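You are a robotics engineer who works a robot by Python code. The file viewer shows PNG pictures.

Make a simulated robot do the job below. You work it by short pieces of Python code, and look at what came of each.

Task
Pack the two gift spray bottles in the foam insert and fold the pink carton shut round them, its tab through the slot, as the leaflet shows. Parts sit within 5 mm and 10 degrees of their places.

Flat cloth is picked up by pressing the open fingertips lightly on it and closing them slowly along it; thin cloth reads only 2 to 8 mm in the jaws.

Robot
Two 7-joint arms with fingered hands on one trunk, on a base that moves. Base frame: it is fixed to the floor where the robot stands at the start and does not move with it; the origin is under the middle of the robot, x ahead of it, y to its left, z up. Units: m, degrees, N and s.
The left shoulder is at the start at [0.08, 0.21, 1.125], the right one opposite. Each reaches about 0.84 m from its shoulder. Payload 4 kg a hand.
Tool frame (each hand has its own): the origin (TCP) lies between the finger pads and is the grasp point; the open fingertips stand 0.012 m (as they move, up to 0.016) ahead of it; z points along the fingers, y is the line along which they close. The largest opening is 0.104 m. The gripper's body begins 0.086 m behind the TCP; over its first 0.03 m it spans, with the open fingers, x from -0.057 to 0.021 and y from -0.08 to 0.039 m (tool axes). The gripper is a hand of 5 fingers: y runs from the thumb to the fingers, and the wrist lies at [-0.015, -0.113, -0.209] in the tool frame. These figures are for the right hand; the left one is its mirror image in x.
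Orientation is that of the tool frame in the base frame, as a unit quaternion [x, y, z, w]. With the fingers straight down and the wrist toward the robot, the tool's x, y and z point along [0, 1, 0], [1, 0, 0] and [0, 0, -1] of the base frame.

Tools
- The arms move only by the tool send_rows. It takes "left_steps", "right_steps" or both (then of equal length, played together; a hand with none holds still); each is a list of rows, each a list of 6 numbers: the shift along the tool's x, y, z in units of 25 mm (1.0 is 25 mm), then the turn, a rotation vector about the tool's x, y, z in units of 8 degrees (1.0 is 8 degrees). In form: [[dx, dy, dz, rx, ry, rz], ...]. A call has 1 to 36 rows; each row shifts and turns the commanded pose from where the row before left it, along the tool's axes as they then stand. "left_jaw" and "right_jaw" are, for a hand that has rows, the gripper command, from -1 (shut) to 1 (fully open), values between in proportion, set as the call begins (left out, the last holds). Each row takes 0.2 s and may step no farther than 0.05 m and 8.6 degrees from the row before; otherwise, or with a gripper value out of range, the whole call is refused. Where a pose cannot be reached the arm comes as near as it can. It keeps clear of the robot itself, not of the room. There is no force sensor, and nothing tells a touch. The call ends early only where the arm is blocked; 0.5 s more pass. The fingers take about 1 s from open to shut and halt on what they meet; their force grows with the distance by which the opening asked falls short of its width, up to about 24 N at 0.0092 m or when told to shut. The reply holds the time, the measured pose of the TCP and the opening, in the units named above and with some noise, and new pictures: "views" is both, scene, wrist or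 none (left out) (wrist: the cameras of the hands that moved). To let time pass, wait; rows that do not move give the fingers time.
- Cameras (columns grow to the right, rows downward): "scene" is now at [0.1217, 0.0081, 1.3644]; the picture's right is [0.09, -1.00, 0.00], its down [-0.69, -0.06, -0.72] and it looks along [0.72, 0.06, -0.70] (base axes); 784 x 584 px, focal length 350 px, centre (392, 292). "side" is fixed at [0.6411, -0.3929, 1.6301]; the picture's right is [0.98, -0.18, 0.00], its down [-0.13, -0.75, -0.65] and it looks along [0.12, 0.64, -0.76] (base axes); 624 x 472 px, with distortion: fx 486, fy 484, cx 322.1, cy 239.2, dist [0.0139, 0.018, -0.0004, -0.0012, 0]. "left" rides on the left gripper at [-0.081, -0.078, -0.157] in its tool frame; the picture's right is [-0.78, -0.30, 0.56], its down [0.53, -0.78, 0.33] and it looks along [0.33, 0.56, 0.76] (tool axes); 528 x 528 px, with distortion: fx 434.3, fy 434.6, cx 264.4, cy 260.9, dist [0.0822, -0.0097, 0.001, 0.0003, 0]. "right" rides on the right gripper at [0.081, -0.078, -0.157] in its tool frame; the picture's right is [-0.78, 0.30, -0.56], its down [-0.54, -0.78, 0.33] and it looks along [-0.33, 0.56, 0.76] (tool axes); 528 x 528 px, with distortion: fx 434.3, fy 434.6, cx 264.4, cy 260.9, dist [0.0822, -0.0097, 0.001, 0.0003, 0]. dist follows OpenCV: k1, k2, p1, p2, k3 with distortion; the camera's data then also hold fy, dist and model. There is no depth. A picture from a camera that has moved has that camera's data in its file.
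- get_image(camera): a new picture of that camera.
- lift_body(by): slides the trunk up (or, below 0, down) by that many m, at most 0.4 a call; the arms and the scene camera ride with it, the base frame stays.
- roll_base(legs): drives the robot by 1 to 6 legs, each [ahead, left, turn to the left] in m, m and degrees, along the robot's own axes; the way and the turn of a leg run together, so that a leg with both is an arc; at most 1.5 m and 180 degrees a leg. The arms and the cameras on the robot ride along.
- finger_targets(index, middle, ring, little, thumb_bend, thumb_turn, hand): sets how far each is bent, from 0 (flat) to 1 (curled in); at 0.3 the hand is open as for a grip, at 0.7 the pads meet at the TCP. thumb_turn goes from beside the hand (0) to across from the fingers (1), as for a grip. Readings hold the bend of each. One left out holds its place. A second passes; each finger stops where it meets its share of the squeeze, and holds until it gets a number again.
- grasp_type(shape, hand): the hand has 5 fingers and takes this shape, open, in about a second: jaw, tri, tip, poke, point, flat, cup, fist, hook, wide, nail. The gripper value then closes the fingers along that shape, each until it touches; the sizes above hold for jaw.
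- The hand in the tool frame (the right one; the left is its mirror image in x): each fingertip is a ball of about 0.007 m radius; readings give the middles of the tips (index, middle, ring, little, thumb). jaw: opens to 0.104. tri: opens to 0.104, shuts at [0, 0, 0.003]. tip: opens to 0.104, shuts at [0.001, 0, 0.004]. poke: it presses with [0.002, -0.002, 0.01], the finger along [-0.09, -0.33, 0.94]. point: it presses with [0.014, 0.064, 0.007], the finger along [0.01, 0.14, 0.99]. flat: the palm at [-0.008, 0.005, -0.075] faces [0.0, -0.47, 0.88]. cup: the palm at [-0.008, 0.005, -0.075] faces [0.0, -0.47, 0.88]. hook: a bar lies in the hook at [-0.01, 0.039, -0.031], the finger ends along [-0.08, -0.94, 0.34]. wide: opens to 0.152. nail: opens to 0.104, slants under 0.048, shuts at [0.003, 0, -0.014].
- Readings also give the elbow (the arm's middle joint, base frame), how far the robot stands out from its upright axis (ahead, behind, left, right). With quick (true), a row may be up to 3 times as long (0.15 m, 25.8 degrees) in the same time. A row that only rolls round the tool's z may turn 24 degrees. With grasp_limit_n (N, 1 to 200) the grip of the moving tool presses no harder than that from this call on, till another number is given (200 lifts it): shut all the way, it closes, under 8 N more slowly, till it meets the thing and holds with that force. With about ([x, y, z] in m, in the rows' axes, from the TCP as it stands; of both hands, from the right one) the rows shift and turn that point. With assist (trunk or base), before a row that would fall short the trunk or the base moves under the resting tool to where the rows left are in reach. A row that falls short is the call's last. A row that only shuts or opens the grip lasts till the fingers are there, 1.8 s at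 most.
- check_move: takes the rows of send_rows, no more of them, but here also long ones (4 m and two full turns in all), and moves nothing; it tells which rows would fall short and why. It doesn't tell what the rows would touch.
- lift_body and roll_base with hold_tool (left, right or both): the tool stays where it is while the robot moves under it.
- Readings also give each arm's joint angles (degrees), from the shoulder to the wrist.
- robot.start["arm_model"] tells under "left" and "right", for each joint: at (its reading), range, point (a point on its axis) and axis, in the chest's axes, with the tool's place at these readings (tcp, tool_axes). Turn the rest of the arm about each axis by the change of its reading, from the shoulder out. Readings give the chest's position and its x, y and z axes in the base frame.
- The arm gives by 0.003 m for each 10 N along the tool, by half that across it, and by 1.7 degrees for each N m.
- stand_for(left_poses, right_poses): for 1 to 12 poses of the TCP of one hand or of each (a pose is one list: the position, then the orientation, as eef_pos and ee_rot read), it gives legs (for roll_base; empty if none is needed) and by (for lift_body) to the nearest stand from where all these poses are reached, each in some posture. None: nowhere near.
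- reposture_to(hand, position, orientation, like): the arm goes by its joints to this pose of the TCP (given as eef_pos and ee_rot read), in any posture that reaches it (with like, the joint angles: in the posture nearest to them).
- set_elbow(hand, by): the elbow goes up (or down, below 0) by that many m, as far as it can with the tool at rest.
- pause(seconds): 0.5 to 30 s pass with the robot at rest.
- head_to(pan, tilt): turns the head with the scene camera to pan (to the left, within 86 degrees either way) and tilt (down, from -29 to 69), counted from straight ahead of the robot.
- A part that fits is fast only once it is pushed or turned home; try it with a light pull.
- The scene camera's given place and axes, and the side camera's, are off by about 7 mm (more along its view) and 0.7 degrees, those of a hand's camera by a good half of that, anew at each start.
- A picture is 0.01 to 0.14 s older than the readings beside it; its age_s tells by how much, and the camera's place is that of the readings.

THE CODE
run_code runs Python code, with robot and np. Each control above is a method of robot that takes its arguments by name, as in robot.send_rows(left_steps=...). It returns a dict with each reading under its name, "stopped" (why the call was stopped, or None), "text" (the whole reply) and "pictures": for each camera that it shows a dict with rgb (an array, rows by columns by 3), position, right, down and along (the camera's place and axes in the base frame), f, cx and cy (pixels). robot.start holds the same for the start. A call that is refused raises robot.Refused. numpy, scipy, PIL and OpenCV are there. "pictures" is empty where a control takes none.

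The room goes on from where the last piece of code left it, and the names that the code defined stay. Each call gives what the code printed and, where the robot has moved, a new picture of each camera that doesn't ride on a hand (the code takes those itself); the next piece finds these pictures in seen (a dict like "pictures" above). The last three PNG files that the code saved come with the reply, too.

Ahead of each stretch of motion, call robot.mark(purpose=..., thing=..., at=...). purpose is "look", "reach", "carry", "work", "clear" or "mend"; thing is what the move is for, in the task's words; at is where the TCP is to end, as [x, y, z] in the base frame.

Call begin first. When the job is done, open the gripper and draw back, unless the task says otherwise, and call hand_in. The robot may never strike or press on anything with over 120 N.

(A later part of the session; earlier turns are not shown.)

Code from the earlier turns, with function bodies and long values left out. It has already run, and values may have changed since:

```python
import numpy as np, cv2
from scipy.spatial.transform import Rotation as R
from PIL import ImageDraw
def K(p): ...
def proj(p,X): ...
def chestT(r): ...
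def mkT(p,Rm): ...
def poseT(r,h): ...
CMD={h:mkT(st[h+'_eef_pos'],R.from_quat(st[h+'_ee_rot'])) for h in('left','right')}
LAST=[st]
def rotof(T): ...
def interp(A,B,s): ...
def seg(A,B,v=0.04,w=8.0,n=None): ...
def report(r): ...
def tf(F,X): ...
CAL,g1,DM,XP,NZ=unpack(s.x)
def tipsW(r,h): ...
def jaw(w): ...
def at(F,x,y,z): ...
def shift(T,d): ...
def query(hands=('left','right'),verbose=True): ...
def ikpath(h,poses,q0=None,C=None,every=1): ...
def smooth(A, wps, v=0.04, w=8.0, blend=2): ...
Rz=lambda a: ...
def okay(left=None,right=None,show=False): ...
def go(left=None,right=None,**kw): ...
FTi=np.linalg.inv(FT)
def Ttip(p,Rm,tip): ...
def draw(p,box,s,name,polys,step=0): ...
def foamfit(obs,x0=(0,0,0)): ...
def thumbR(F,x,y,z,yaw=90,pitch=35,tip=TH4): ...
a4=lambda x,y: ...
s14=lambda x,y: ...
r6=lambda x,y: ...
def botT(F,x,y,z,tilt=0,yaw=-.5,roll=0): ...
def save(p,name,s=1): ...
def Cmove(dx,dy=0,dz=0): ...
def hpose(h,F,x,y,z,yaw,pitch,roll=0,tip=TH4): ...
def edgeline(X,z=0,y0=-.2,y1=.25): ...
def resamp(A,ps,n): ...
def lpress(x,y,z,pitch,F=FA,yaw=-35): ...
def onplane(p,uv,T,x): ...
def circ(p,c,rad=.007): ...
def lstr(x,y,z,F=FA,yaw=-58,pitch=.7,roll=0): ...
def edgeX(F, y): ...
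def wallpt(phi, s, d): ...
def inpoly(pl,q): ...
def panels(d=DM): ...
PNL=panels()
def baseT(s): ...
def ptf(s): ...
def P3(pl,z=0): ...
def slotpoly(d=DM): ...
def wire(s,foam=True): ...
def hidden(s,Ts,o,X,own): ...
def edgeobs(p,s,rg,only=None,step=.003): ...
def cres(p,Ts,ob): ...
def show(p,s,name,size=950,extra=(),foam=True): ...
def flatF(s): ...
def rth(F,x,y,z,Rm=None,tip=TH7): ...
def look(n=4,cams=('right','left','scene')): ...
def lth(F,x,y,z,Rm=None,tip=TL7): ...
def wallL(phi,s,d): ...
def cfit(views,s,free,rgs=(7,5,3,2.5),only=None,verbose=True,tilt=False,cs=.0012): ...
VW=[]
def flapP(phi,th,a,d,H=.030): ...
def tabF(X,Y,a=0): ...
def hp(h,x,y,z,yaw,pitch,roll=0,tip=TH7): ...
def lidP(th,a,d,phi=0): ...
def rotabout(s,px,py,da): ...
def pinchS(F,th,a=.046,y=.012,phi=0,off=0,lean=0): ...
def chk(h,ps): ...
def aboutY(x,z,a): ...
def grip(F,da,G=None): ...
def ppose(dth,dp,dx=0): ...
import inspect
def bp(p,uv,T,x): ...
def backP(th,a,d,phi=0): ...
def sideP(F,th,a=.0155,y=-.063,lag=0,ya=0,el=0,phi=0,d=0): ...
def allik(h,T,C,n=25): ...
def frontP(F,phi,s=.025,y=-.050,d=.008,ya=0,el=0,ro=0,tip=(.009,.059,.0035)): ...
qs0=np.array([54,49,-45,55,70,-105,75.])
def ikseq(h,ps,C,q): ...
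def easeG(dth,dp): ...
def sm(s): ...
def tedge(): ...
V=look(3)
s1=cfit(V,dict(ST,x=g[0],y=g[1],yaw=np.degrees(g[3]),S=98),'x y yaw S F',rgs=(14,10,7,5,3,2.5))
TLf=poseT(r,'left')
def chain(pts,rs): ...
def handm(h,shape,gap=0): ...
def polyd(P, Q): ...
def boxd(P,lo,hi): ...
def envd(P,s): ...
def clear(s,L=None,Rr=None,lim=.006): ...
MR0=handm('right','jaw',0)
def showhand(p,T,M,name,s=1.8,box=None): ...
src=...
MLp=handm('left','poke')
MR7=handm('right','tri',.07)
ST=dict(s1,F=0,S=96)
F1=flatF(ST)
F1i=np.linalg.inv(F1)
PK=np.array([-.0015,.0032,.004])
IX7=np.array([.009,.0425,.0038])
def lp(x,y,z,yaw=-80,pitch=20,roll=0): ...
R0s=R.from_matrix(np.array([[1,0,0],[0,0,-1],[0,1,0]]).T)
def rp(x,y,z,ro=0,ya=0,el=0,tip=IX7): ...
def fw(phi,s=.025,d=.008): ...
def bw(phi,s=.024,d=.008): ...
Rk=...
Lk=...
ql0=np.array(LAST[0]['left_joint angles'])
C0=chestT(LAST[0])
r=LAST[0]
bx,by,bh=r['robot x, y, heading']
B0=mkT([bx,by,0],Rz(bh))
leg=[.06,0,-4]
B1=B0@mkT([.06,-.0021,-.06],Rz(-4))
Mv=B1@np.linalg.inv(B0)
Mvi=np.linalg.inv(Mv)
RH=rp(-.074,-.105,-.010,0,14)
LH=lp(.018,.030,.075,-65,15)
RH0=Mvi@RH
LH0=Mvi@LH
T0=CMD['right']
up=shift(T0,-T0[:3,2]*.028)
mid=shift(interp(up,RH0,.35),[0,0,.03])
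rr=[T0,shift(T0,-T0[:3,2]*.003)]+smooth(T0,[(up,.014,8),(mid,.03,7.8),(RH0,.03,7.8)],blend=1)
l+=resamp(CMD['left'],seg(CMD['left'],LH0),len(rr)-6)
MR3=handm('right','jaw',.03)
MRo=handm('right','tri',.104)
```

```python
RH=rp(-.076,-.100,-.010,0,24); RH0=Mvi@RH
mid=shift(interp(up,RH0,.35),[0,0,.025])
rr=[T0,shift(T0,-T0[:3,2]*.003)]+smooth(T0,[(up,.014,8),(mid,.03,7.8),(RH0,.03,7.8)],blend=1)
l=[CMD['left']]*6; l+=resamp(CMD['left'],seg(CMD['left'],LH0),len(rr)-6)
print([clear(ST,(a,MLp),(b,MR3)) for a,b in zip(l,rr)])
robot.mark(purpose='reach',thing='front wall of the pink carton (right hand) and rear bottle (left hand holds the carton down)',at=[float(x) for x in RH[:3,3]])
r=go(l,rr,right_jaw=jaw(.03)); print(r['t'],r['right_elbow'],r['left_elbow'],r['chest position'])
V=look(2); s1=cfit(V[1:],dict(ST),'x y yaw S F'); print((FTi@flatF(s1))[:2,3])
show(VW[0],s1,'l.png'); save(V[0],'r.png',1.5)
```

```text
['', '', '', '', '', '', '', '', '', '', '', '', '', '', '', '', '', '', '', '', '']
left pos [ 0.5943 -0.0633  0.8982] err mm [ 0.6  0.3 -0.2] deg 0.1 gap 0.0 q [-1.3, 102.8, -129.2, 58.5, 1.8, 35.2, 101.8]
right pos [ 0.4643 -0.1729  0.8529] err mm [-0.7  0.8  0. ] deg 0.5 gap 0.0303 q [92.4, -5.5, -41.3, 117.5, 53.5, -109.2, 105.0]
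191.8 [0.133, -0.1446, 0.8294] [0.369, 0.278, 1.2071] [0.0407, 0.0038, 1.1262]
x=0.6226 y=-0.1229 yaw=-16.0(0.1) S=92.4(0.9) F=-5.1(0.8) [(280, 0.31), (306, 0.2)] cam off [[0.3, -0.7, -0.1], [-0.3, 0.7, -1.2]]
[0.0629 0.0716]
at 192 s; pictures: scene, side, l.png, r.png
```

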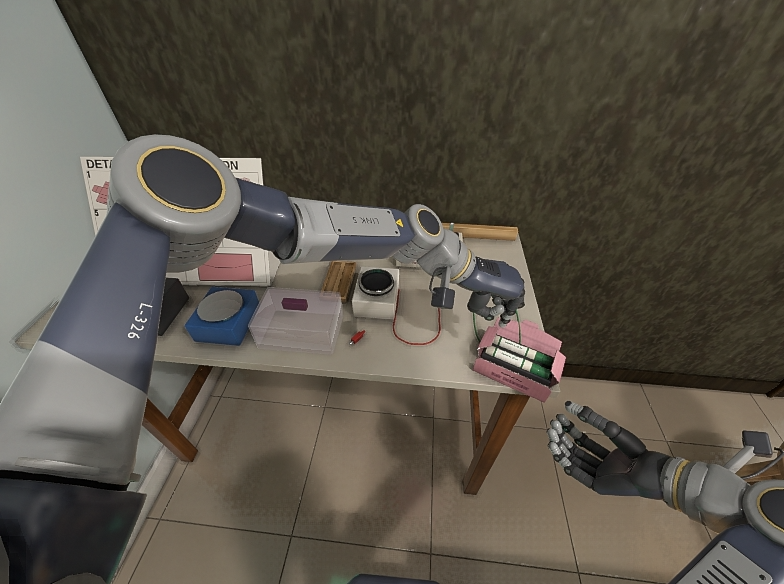

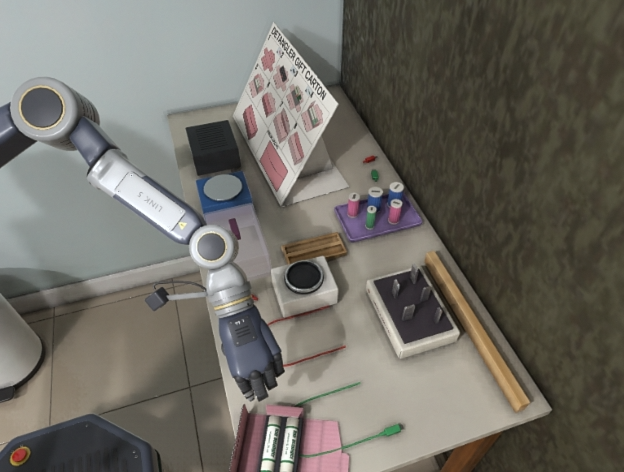

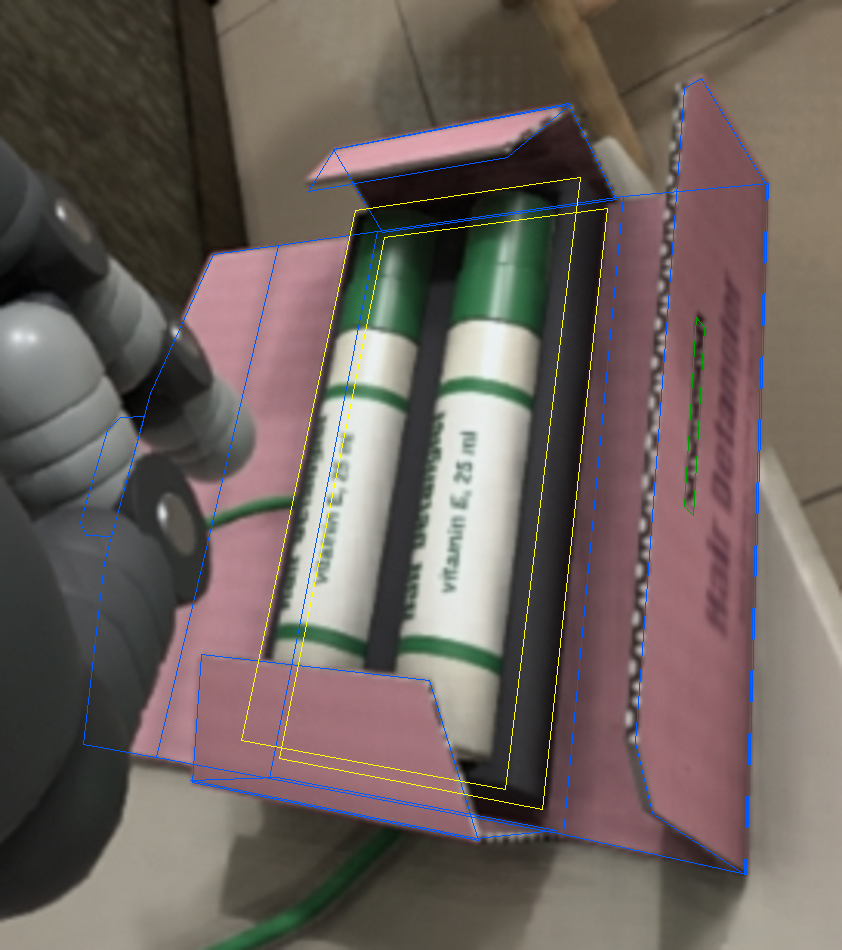

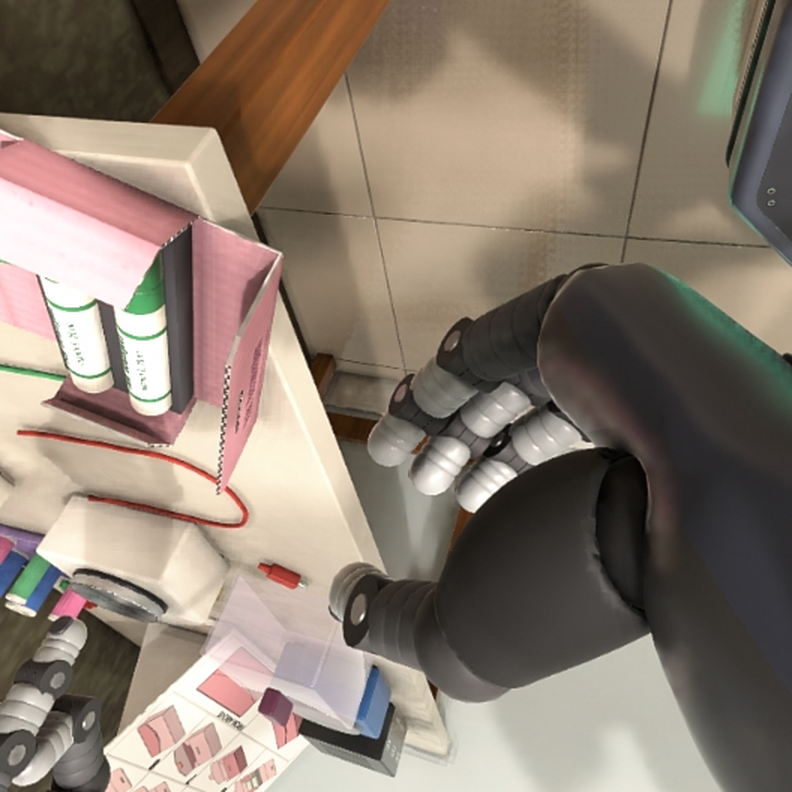

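```python
s1=cfit(V,dict(s1),'x y yaw S F wR dR wL dL'); s2=cfit(V,dict(s1,F=0,S=88),'x y yaw S wR dR wL dL')
ST=dict(s2); F1=flatF(ST); F1i=np.linalg.inv(F1)
r=robot.roll_base(legs=[leg]); print(r.get('stopped'),r['t'],r['robot x, y, heading'])
for h in('left','right'): print(h,(tf(F1i,tipsW(r,h))[[0,4]]*1000).round(1).tolist())
if not r.get('stopped'):
    r=robot.lift_body(by=-.06); print(r.get('stopped'),r['t'])
    r=robot.grasp_type(shape='tri',hand='right'); print(r['t'],r['right_fingertips'])
for h in('left','right'): CMD[h]=poseT(r,h)
Qy=query()
for h in Qy: CMD[h]=Qy[h][0]
report(r)
for h in('left','right'): print(h,(tf(F1i,tipsW(r,h))[[0,4]]*1000).round(1).tolist())
V=look(3); s1=cfit(V,dict(ST),'x y yaw S'); print((FTi@flatF(s1))[:2,3])
for v in V: cfit([v],s1,'x y yaw',rgs=(5,3,2.5))
s1=cfit(V,s1,'x y yaw S',verbose=False)
draw(VW[0],(0,0,528,528),1.7,'r.png',wire(s1,False)+tedge()); show(VW[1],s1,'l.png'); show(VW[2],s1,'s.png',extra=tedge())
```

```text
x=0.6228 y=-0.1231 yaw=-16.0(0.1) S=90.0(0.7) F=-2.8(0.6) wR=71.9(0.3) dR=72.5(0.7) wL=75.6(0.3) dL=74.9(0.6) [(247, 0.22), (285, 0.23), (303, 0.22)] cam off [[-1.0, 0.8, 0.9], [0.6, -1.1, 0.3], [0.3, 0.2, -1.0]]
x=0.6223 y=-0.1228 yaw=-16.0(0.0) S=87.1(0.1) wR=71.7(0.3) dR=72.0(0.7) wL=76.1(0.3) dL=74.4(0.6) [(251, 0.22), (283, 0.25), (306, 0.28)] cam off [[-1.1, 1.1, 0.9], [0.5, -1.2, 0.4], [0.6, 0.1, -1.0]]
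None 193.4 [0.0982, 0.0107, 5.4]
left [[13.2, 32.6, 133.8], [4.1, 44.4, 175.6]]
right [[-80.6, -99.6, 71.3], [-86.3, -97.6, 115.9]]
None 194.7
195.6 [[0.0083, 0.0583, 0.0027], [-0.008, 0.0578, 0.0039], [-0.0251, -0.0063, -0.0501], [-0.0362, -0.0083, -0.0576], [0.0003, -0.0592, 0.0018]]
left true cmd - my cmd mm [ 1.5 -1.3  0.3] deg [-0.01  0.13 -0.  ] rms 0.27
right true cmd - my cmd mm [ 0.3 -1.3 -0.8] deg [ 0.13 -0.01 -0.16] rms 0.26
left pos [ 0.6463 -0.0922  0.8378] err mm [-1.5  1.3 -0.3] deg 0.1 gap 0.0 q [-1.1, 102.8, -129.1, 58.8, 1.6, 35.0, 101.8]
right pos [ 0.5104 -0.193   0.7937] err mm [-0.3  1.3  0.8] deg 0.2 gap 0.098 q [92.2, -5.3, -41.4, 117.4, 53.5, -109.3, 105.2]
left [[12.6, 33.5, 74.5], [3.5, 45.3, 116.3]]
right [[-79.5, -99.2, -25.0], [-87.2, -96.9, 92.5]]
x=0.6221 y=-0.1224 yaw=-16.0(0.0) S=87.3(0.1) [(229, 0.37), (218, 0.54), (304, 0.27)] cam off [[-0.6, 0.7, -0.6], [0.3, -1.3, -1.6], [0.3, 0.6, -1.2]]
[0.0624 0.0721]
x=0.6225 y=-0.1232 yaw=-15.8(0.1) [(226, 0.31)] cam off [[-0.0, 0.0, -0.6]]
x=0.6218 y=-0.1212 yaw=-16.1(0.1) [(220, 0.5)] cam off [[0.0, -0.0, -1.6]]
x=0.6218 y=-0.1230 yaw=-16.0(0.2) [(305, 0.27)] cam off [[0.0, 0.0, -1.2]]
at 196 s; pictures: scene, side, r.png, l.png, s.png
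```

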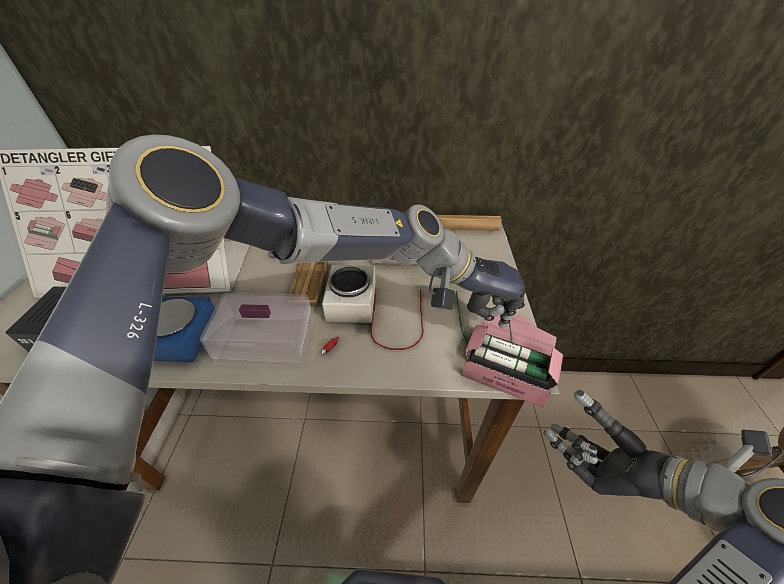

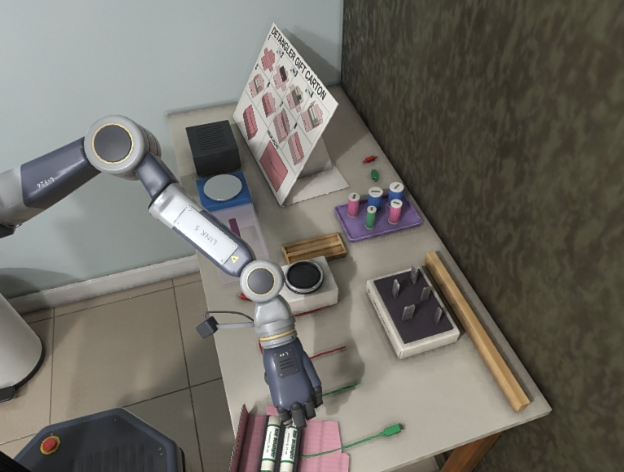

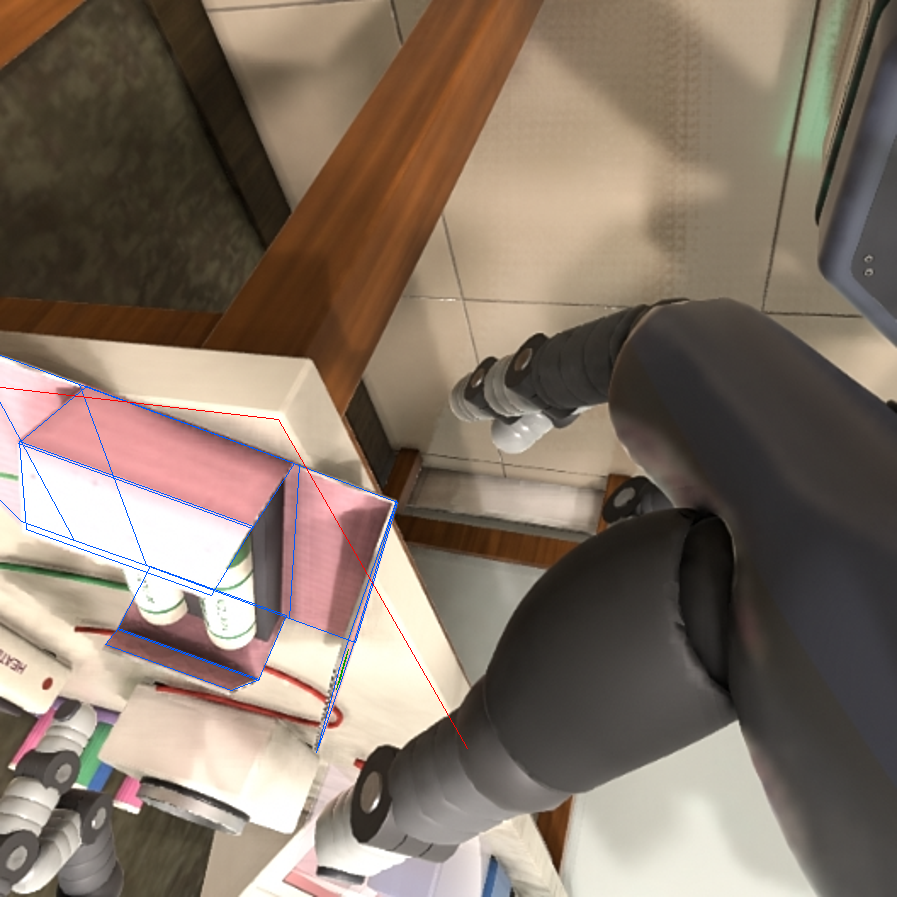

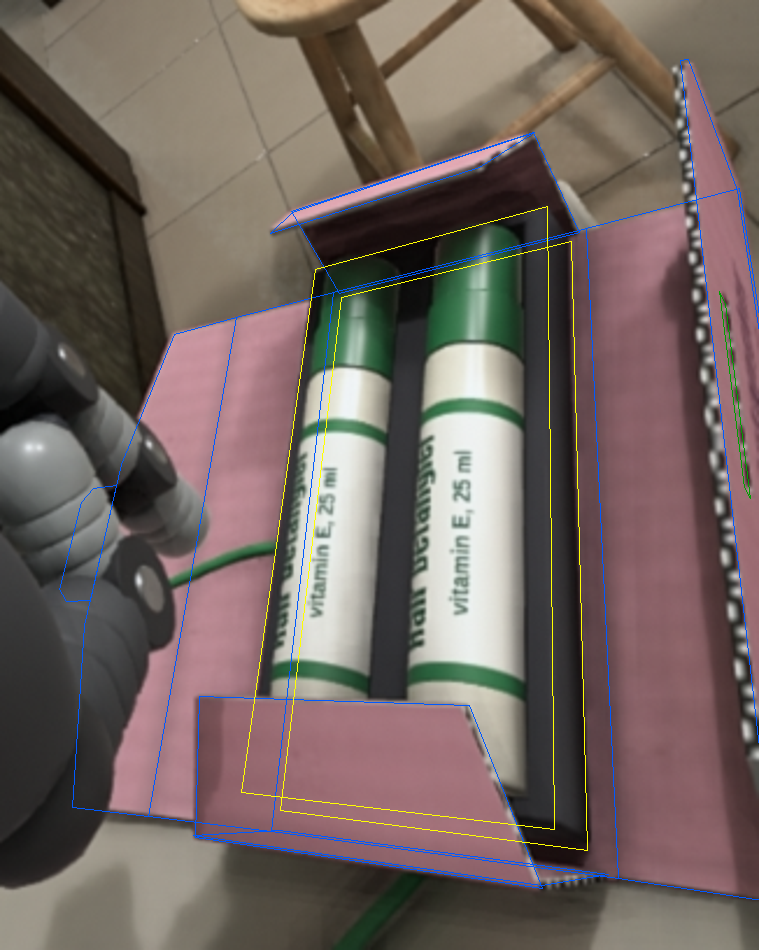

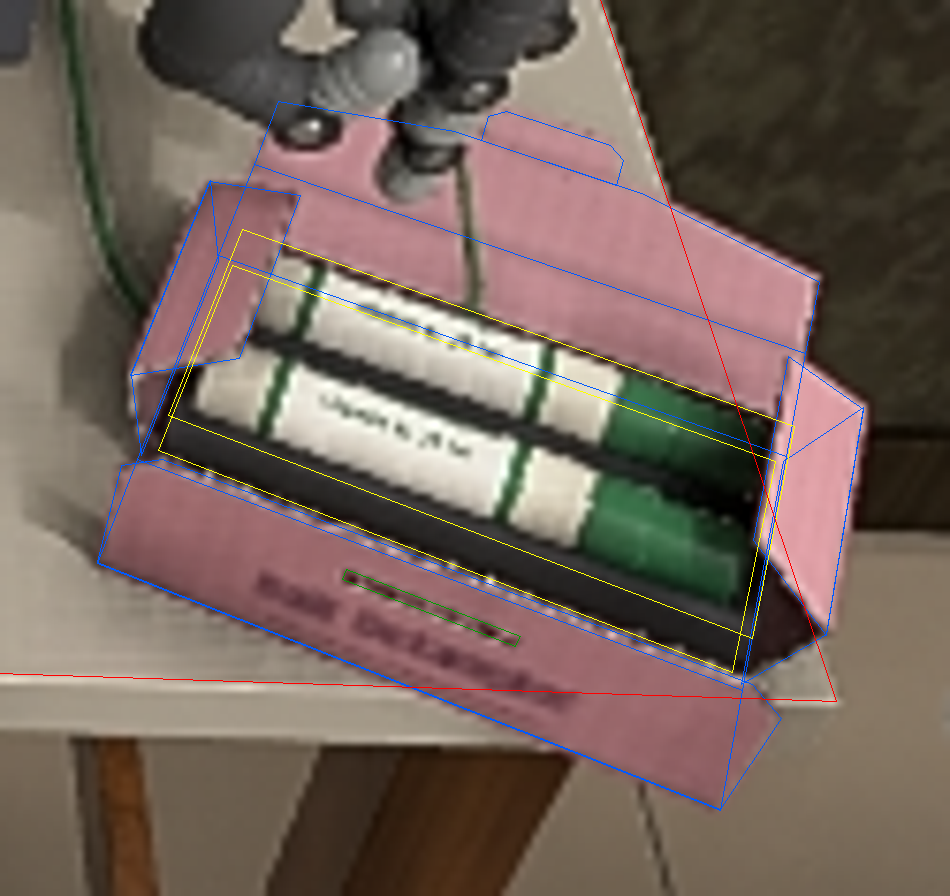

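```python
ST=dict(s1,F=0); F1=flatF(ST); F1i=np.linalg.inv(F1)
for yaw,pitch,roll in((-85,35,-12),(-80,32,-15),(-90,35,0),(-95,35,-5),(-75,30,-20)):
    T=lp(.020,-.008,.0325,yaw,pitch,roll)
    print(yaw,pitch,roll,chk('left',seg(CMD['left'],T)),ikpath('left',[T])[0],[clear(dict(ST,F=f,S=min(87,170-f)),(T,MLp),lim=.006).replace('Lindex-botR','b') for f in(55,65,75,82,88)])
phs=np.linspace(0,88,21)
RW=[rp(x,-.059,z,0,24) for x,z in[fw(p_,np.interp(p_,[0,88],[.028,.0215]),.0082) for p_ in phs]]
RA=[rp(-.072,-.085,-.013,0,24),rp(-.066,-.070,-.013,0,24),rp(-.0632,-.060,-.012,0,24)]
print(chk('right',RA+RW),ikpath('right',RA+RW)[:2])
for T in RA: print(clear(ST,None,(T,MR7)))
for p_,T in list(zip(phs,RW))[::4]: print(p_,clear(dict(ST,F=p_),None,(T,MR7)))
```

```text
-85 35 -12 every row is in reach [ -20.   74. -119.    3.   12.   82.   87.] ['b:0.1 Lthumb-dL:2.1', 'b:0.1 Lthumb-dL:2.1 Lthumb-S:4.3', 'Lthumb-S:-2.7 b:0.1 Lthumb-dL:2.1', 'Lthumb-S:-1.3 b:0.1 Lindex-S:1.9 Lthumb-dL:2.1', 'Lindex-S:-1.7 Lthumb-S:-0.5 b:0.1 Lthumb-dL:2.1']
-80 32 -15 every row is in reach [ -17.   77. -120.   10.   10.   75.   92.] ['b:0.1 Lthumb-dL:5.5', 'b:0.1 Lthumb-S:2.1 Lthumb-dL:5.5', 'Lthumb-S:-2.7 b:0.1 Lthumb-dL:5.5', 'b:0.1 Lthumb-S:0.9 Lindex-S:2.2 Lthumb-dL:5.5', 'Lindex-S:-1.3 b:0.1 Lthumb-S:2.0 Lthumb-dL:5.5']
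-90 35 0 every row is in reach [ -20.   75. -119.    3.   11.   83.   74.] ['b:0.1 Lthumb-dL:1.0', 'b:0.1 Lthumb-dL:1.0 Lthumb-S:5.2', 'Lthumb-S:-3.3 b:0.1 Lthumb-dL:1.0 Lindex-S:4.6', 'Lthumb-S:-2.7 b:0.1 Lindex-S:0.5 Lthumb-dL:1.0', 'Lindex-S:-3.1 Lthumb-S:-1.9 b:0.1 Lthumb-dL:1.0']
-95 35 -5 left hand would fall short: row 5 (row 5: joint 4 at its end (1 is at the shoulder); short by 0.012 m and 7.0 degrees; no clear posture reaches the last pose from here; i [ -20.   75. -119.    3.   10.   85.   78.] ['b:0.1 Lthumb-dL:1.5', 'b:0.1 Lthumb-dL:1.5', 'b:0.1 Lthumb-dL:1.5 Lthumb-S:1.6', 'Lthumb-S:-0.2 b:0.1 Lindex-S:1.3 Lthumb-dL:1.5', 'Lindex-S:-2.3 Lthumb-S:-1.2 b:0.1 Lthumb-dL:1.5']
-75 30 -20 every row is in reach [ -14.   78. -121.   17.   10.   70.   98.] ['b:0.1', 'b:0.1 Lthumb-S:1.1', 'Lthumb-S:-2.0 b:0.1', 'b:0.1 Lthumb-S:2.4 Lindex-S:2.8', 'Lindex-S:-0.8 b:0.1 Lthumb-S:3.6']
every row is in reach (array([ 84.,   6., -51., 118.,  57., -98., 123.]), array([0., 0.]))

Rindex-F:4.7 Rindex-S:4.8
Rindex-F:3.7 Rindex-S:4.5
0.0 Rindex-F:-0.1 Rindex-S:1.0
17.6 Rindex-F:-0.0 Rindex-S:1.7
35.2 Rindex-F:0.1 Rindex-S:2.5
52.800000000000004 Rindex-F:0.2 Rindex-S:3.4
70.4 Rindex-F:0.3 Rindex-S:4.4
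88.0 Rindex-F:0.5 Rindex-S:5.5
at 196 s; pictures: scene, side
```

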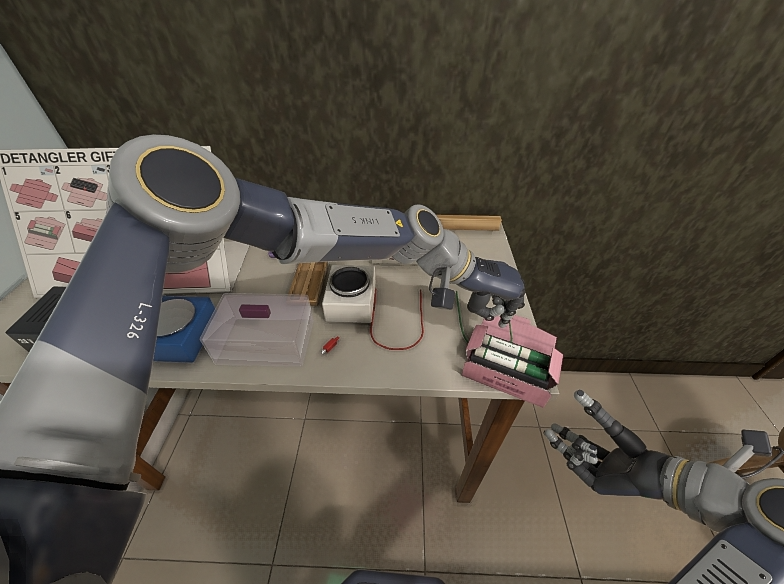

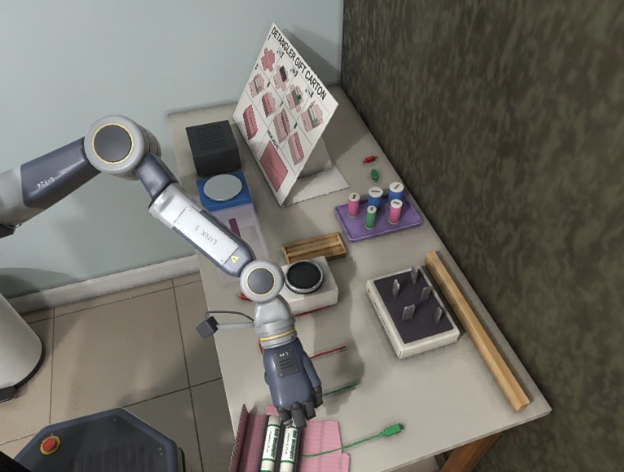

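```python
for yaw,pitch,roll in((-65,22,-10),(-65,18,-12),(-70,22,-8),(-60,18,-15)):
    T=lp(.0205,-.008,.031,yaw,pitch,roll)
    print(yaw,pitch,roll,ikpath('left',[T])[0],[clear(dict(ST,F=f,S=min(87,170-f)),(T,MLp),lim=.006).replace('Lindex-botR','b') for f in(55,65,75,82,86)])
o=(-65,19,-12)
l=smooth(CMD['left'],[(lp(.020,-.003,.048,*o),.015,6),(lp(.0205,-.008,.036,*o),.008,6)],blend=1)+[lp(.0205,-.008,.0315,*o),lp(.0205,-.008,.029,*o)]
rr=resamp(CMD['right'],[CMD['right'],CMD['right']]+RA,len(l))
print([clear(ST,(a,MLp),(b,MR7)) for a,b in zip(l,rr)])
robot.mark(purpose='reach',thing='front wall of the pink carton (right index) and rear bottle (left index holds the carton down)',at=[float(x) for x in rr[-1][:3,3]])
r=go(l,rr,right_jaw=jaw(.07)); print(r['t'],r['left_fingertips'][0],r['right_fingertips'][:2],r['left_shape'])
for h in('left','right'): print(h,(tf(F1i,tipsW(r,h))[[0,1,4]]*1000).round(1).tolist())
V=look(3); s1=cfit(V,dict(ST),'x y yaw S'); print((FTi@flatF(s1))[:2,3])
draw(VW[0],(0,0,528,528),1.7,'r.png',wire(s1,False)); show(VW[1],s1,'l.png')
```

```text
-65 22 -10 [  -5.   89. -124.   45.    6.   41.   98.] ['b:-1.3 Lthumb-S:1.4', 'Lthumb-S:-3.1 b:-1.3', 'b:-1.3 Lthumb-S:0.5', 'b:-1.3 Lindex-S:2.6', 'b:-1.3 Lindex-S:0.1']
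-65 18 -12 [  -9.   90. -128.   41.    5.   46.  104.] ['b:-1.3 Lthumb-S:5.7', 'b:-1.3 Lthumb-S:-0.1', 'b:-1.3 Lthumb-S:2.5', 'b:-1.3 Lindex-S:3.0', 'b:-1.3 Lindex-S:0.5']
-70 22 -8 [  -7.   88. -124.   41.    5.   48.   95.] ['b:-1.3 Lthumb-S:4.0', 'Lthumb-S:-1.6 b:-1.3', 'b:-1.3 Lthumb-S:-0.0', 'b:-1.3 Lindex-S:2.3', 'b:-1.3 Lindex-S:-0.1']
-60 18 -15 [  -7.   91. -128.   45.    6.   41.  108.] ['b:-1.3 Lthumb-S:4.0', 'b:-1.3 Lthumb-S:-0.9', 'b:-1.3 Lthumb-S:2.8', 'b:-1.3 Lindex-S:3.4', 'b:-1.3 Lindex-S:0.9']
['', '', '', '', 'Lindex-botR:3.6 Rindex-F:5.9 Rindex-S:5.9', 'Lindex-botR:-0.8 Rindex-F:4.4 Rindex-S:4.6', 'Lindex-botR:-3.3 Rindex-F:3.7 Rindex-S:4.5']
left pos [ 0.6409 -0.1314  0.7942] err mm [-0.  -0.2  2.4] deg 0.3 gap 0.0 q [-7.6, 90.0, -126.4, 42.4, 4.8, 45.0, 102.8]
right pos [ 0.5339 -0.1602  0.7909] err mm [-1.6 -0.4  0. ] deg 0.1 gap 0.0706 q [87.2, -6.7, -46.2, 117.4, 49.6, -101.8, 109.6]
197.7 [-0.0017, 0.0016, 0.0037] [[0.0091, 0.0415, 0.0042], [-0.0091, 0.0418, 0.0039]] poke
left [[19.6, -6.9, 31.2], [28.6, 21.5, 73.6], [15.6, 11.8, 72.1]]
right [[-64.4, -60.4, -11.0], [-81.1, -53.3, -11.3], [-73.4, -58.0, 73.4]]
x=0.6228 y=-0.1226 yaw=-16.0(0.1) S=86.3(0.1) [(200, 0.48), (153, 0.3), (267, 0.3)] cam off [[-0.9, 0.4, -0.2], [0.6, -0.9, -2.6], [0.3, 0.5, -0.9]]
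[0.0631 0.0718]
at 198 s; pictures: scene, side, r.png, l.png
```

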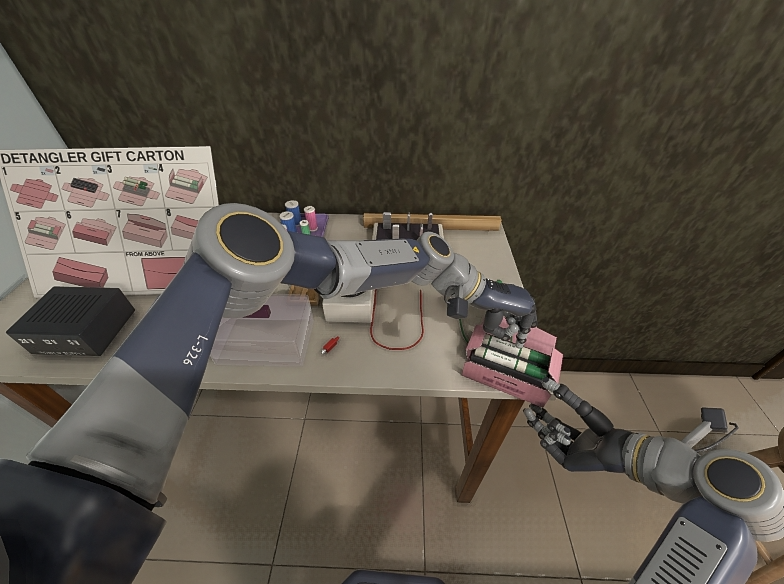

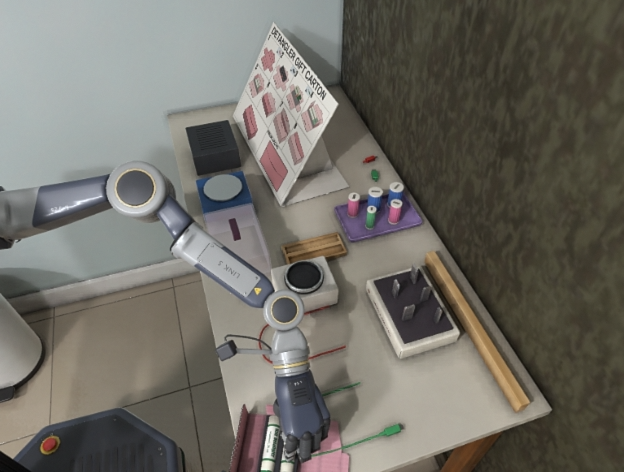

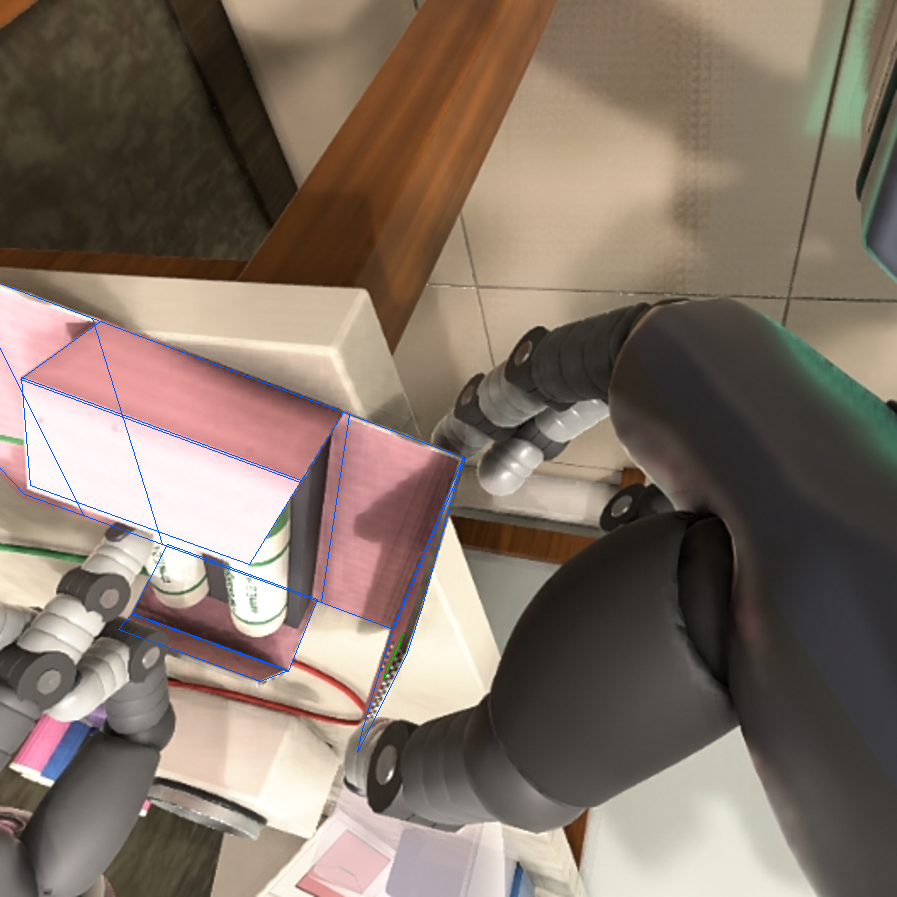

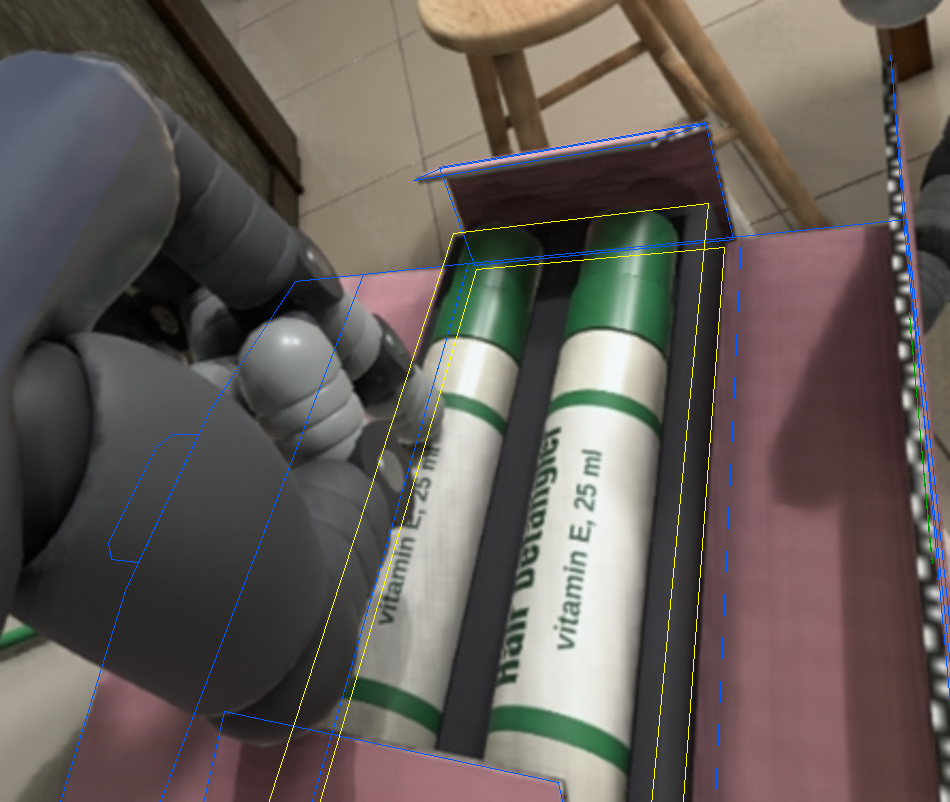

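```python
o2=(-68,14,-11)
T=lp(.0205,-.008,.029,*o2); Tt=lp(.0198,-.007,.0312,*o2)
print([clear(dict(ST,F=f,S=min(86,168-f)),(Tt,MLp),lim=.006).replace('Lindex-botR','b') for f in(55,60,65,70,75,82,86)])
phs=np.linspace(0,86,22)
RW=[rp(x+.0012,-.0585,z,0,24) for x,z in[fw(p_,np.interp(p_,[0,88],[.028,.0215]),.008) for p_ in phs]]
l=seg(CMD['left'],T,n=4)
robot.mark(purpose='work',thing='fold the front wall up and the slot lid over',at=[float(x) for x in RW[-1][:3,3]])
r=go(l,RW); print(r['t'],r['left_fingertips'][0],r['right_fingertips'][:2])
for h in('left','right'): print(h,(tf(F1i,tipsW(r,h))[[0,1,4]]*1000).round(1).tolist())
V=look(3); s1=cfit(V,dict(ST,F=85,S=84,dL=90,dR=90),'x y yaw F S wL dL wR dR',rgs=(12,9,7,5,3,2.5)); print((FTi@flatF(s1))[:2,3])
show(VW[0],s1,'r.png',foam=False); show(VW[1],s1,'l.png',foam=False); show(VW[2],s1,'s.png',foam=False)
```

```text
['b:-1.3', 'b:-1.3 Lthumb-S:5.5', 'b:-1.3 Lthumb-S:2.4', 'b:-1.3 Lthumb-S:1.9', 'b:-1.3 Lthumb-S:4.0', 'b:-1.3 Lindex-S:2.8', 'b:-1.3 Lindex-S:0.8']
t: 202.6
left_eef_pos: [0.644, -0.1272, 0.7986]
left_ee_rot: [0.986, 0.065, -0.086, 0.131]
left_finger_gap: 0.0
left_shape: poke
left_bend: [0.71, 0.93, 0.95, 0.96, 1.0, 1.0]
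left_fingertips: [[-0.0016, 0.0001, 0.0034], [0.0091, -0.0042, -0.0466], [0.0255, -0.0077, -0.057], [0.0375, -0.0097, -0.0611], [-0.0061, -0.0026, -0.041]]
left_joint angles: [-12.0, 90.8, -128.3, 35.6, 0.3, 51.4, 106.8]
left_elbow: [0.4553, 0.2106, 1.0825]
right_eef_pos: [0.5486, -0.1566, 0.8216]
right_ee_rot: [-0.664, 0.248, -0.236, 0.665]
right_finger_gap: 0.0688
right_shape: tri
right_bend: [0.44, 0.43, 0.95, 0.96, 0.43, 0.99]
right_fingertips: [[0.0101, 0.041, 0.004], [-0.0091, 0.0418, 0.0039], [-0.0254, -0.0066, -0.0552], [-0.0369, -0.0081, -0.0616], [-0.0002, -0.0429, 0.0028]]
right_joint angles: [79.3, 3.5, -44.3, 117.8, 55.6, -99.8, 122.0]
right_elbow: [0.1869, -0.196, 0.7641]
left joints allow a turn about the tool's z of: [20.0, -40.0]
right joints allow a turn about the tool's z of: [60.0, -270.0]
trunk travel left (down, up): [-0.442, 0.398]
robot x, y, heading: [0.098, 0.011, 5.5]
stands out: [0.621, 0.27, 0.293, 0.407]
chest position: [0.0987, 0.0182, 1.0668]
chest axes: [[0.9958, 0.0916, -0.0008], [-0.0916, 0.9958, -0.0062], [0.0003, 0.0063, 1.0]]
head pan, tilt: [4.9, 43.9]
stopped in row 22 (right hand): the arm was blocked; the commanded pose is now the measured one
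STOPPED stopped in row 22 (right hand): the arm was blocked; the commanded pose is now the measured one
left pos [ 0.644  -0.1272  0.7986] err mm [0. 0. 0.] deg 0.0 gap 0.0 q [-12.0, 90.8, -128.3, 35.6, 0.3, 51.4, 106.8]
right pos [ 0.5486 -0.1566  0.8216] err mm [0. 0. 0.] deg 0.0 gap 0.0688 q [79.3, 3.5, -44.3, 117.8, 55.6, -99.8, 122.0]
202.6 [-0.0016, 0.0001, 0.0034] [[0.0101, 0.041, 0.004], [-0.0091, 0.0418, 0.0039]]
left [[20.7, -0.3, 35.3], [32.3, 22.5, 79.8], [18.7, 13.8, 77.7]]
right [[-51.1, -53.5, 20.0], [-68.7, -45.7, 19.5], [-59.6, -50.6, 104.1]]
x=0.6267 y=-0.1187 yaw=-13.1(0.1) F=77.5(0.4) S=83.0(0.5) wL=76.9(0.7) dL=98.5(1.5) wR=61.4(0.9) dR=94.8(1.3) [(121, 0.63), (69, 0.28), (197, 0.33)] cam off [[-3.9, -0.6, 0.2], [0.7, -0.2, -0.3], [3.1, 0.7, 1.1]]
[0.0675 0.0751]
at 203 s; pictures: scene, side, r.png, l.png, s.png
```

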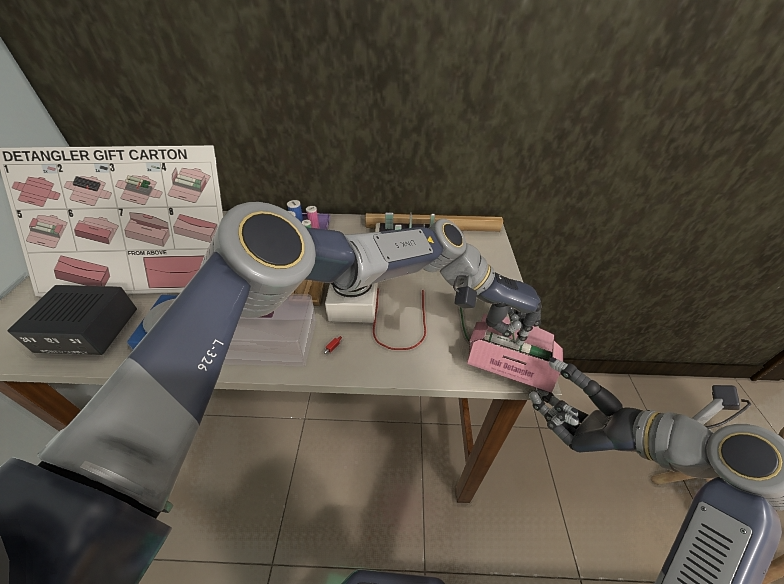

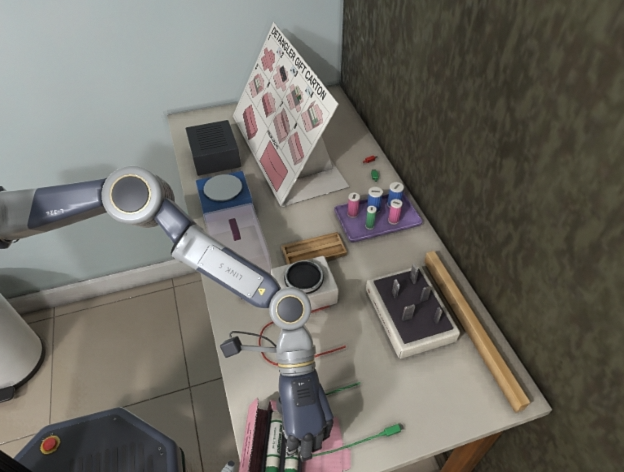

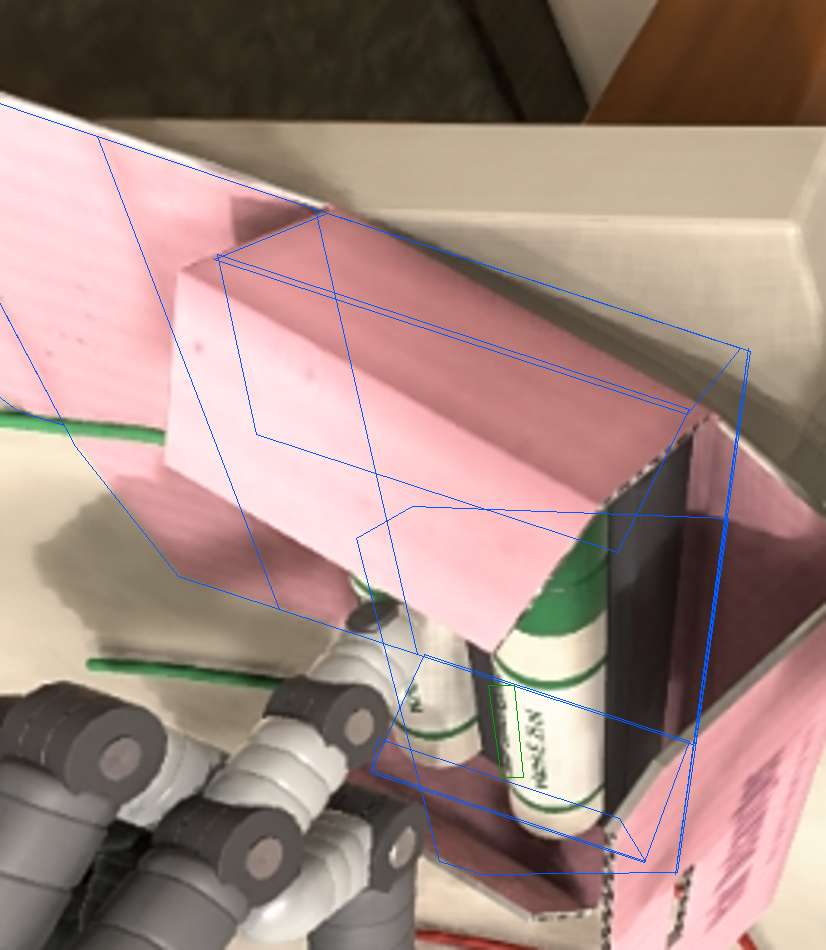

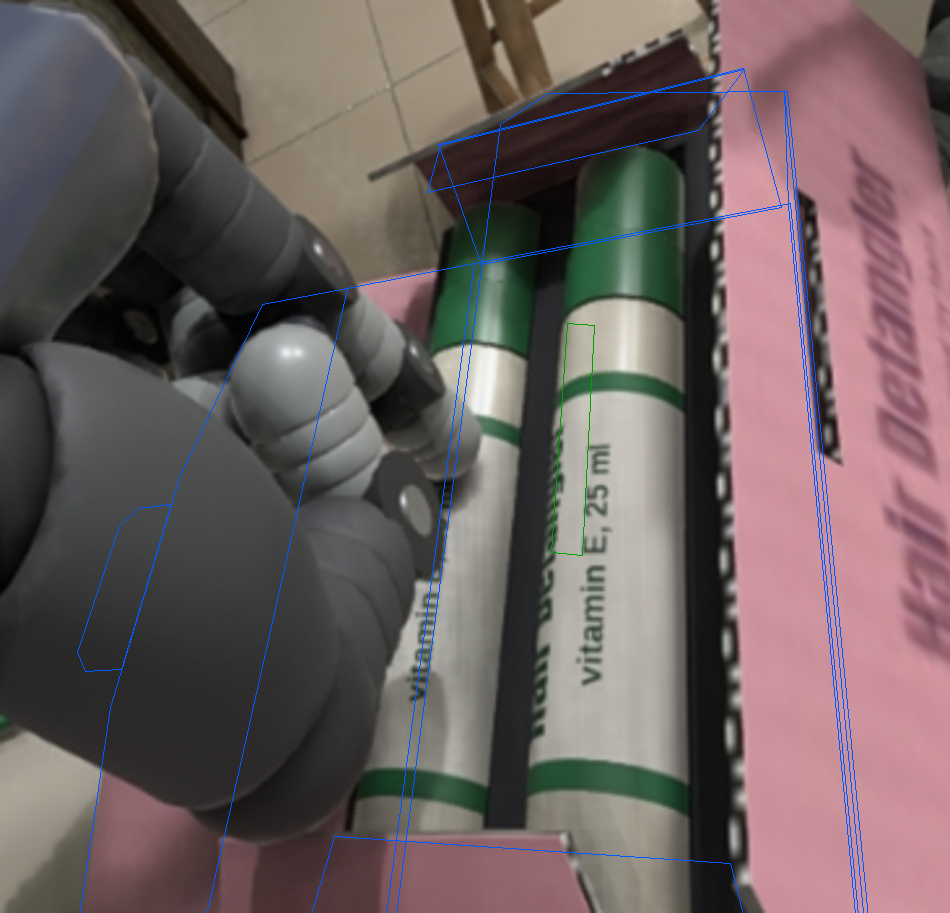

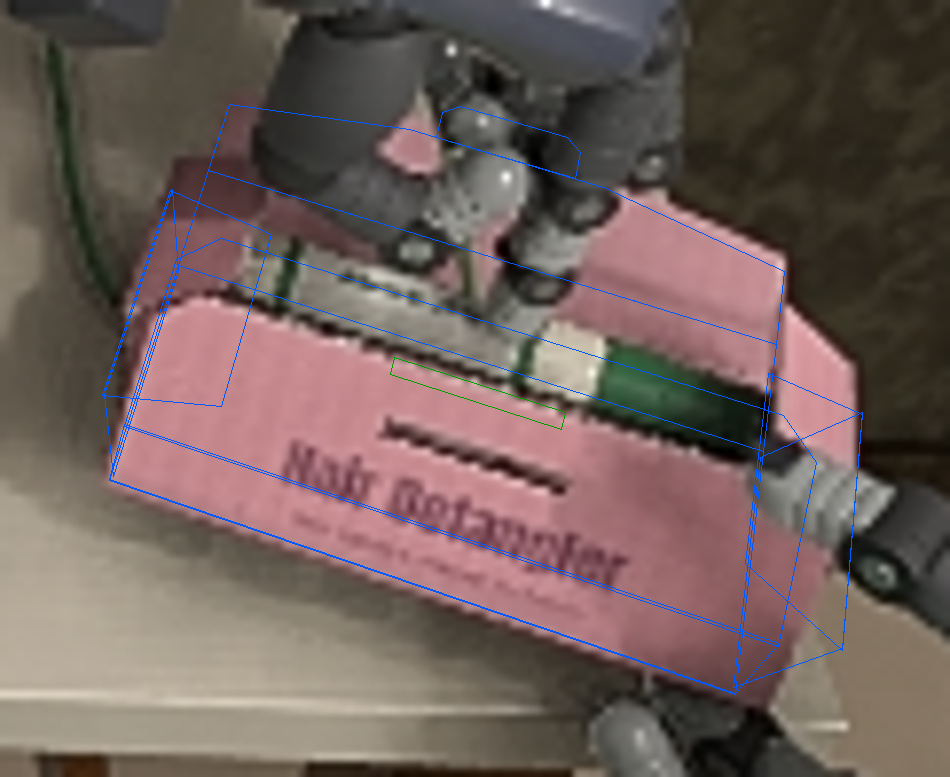

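```python
robot.mark(purpose='mend',thing='right elbow (see what blocked it)',at=[float(x) for x in CMD['right'][:3,3]])
r=robot.head_to(pan=-70,tilt=69); LAST[0]=r
pe=r['pictures']['scene']; save(pe,'e.png',1.5)
print(r['t'],r['chest axes'],r['right_elbow'],proj(pe,r['right_elbow']))
for h in('left','right'): print(h,(tf(F1i,tipsW(r,h))[[0,1,4]]*1000).round(1).tolist())
```

```text
204.2 [[0.9958, 0.0915, -0.0023], [-0.0915, 0.9958, 0.0004], [0.0023, -0.0002, 1.0]] [0.1829, -0.1842, 0.7654] [[624.8575 803.5055]]
left [[20.3, -3.2, 37.7], [33.1, 18.8, 81.9], [19.5, 10.1, 79.9]]
right [[-54.7, -46.1, 21.3], [-70.6, -38.5, 21.2], [-61.1, -44.0, 105.7]]
at 204 s; pictures: scene, side, e.png
```

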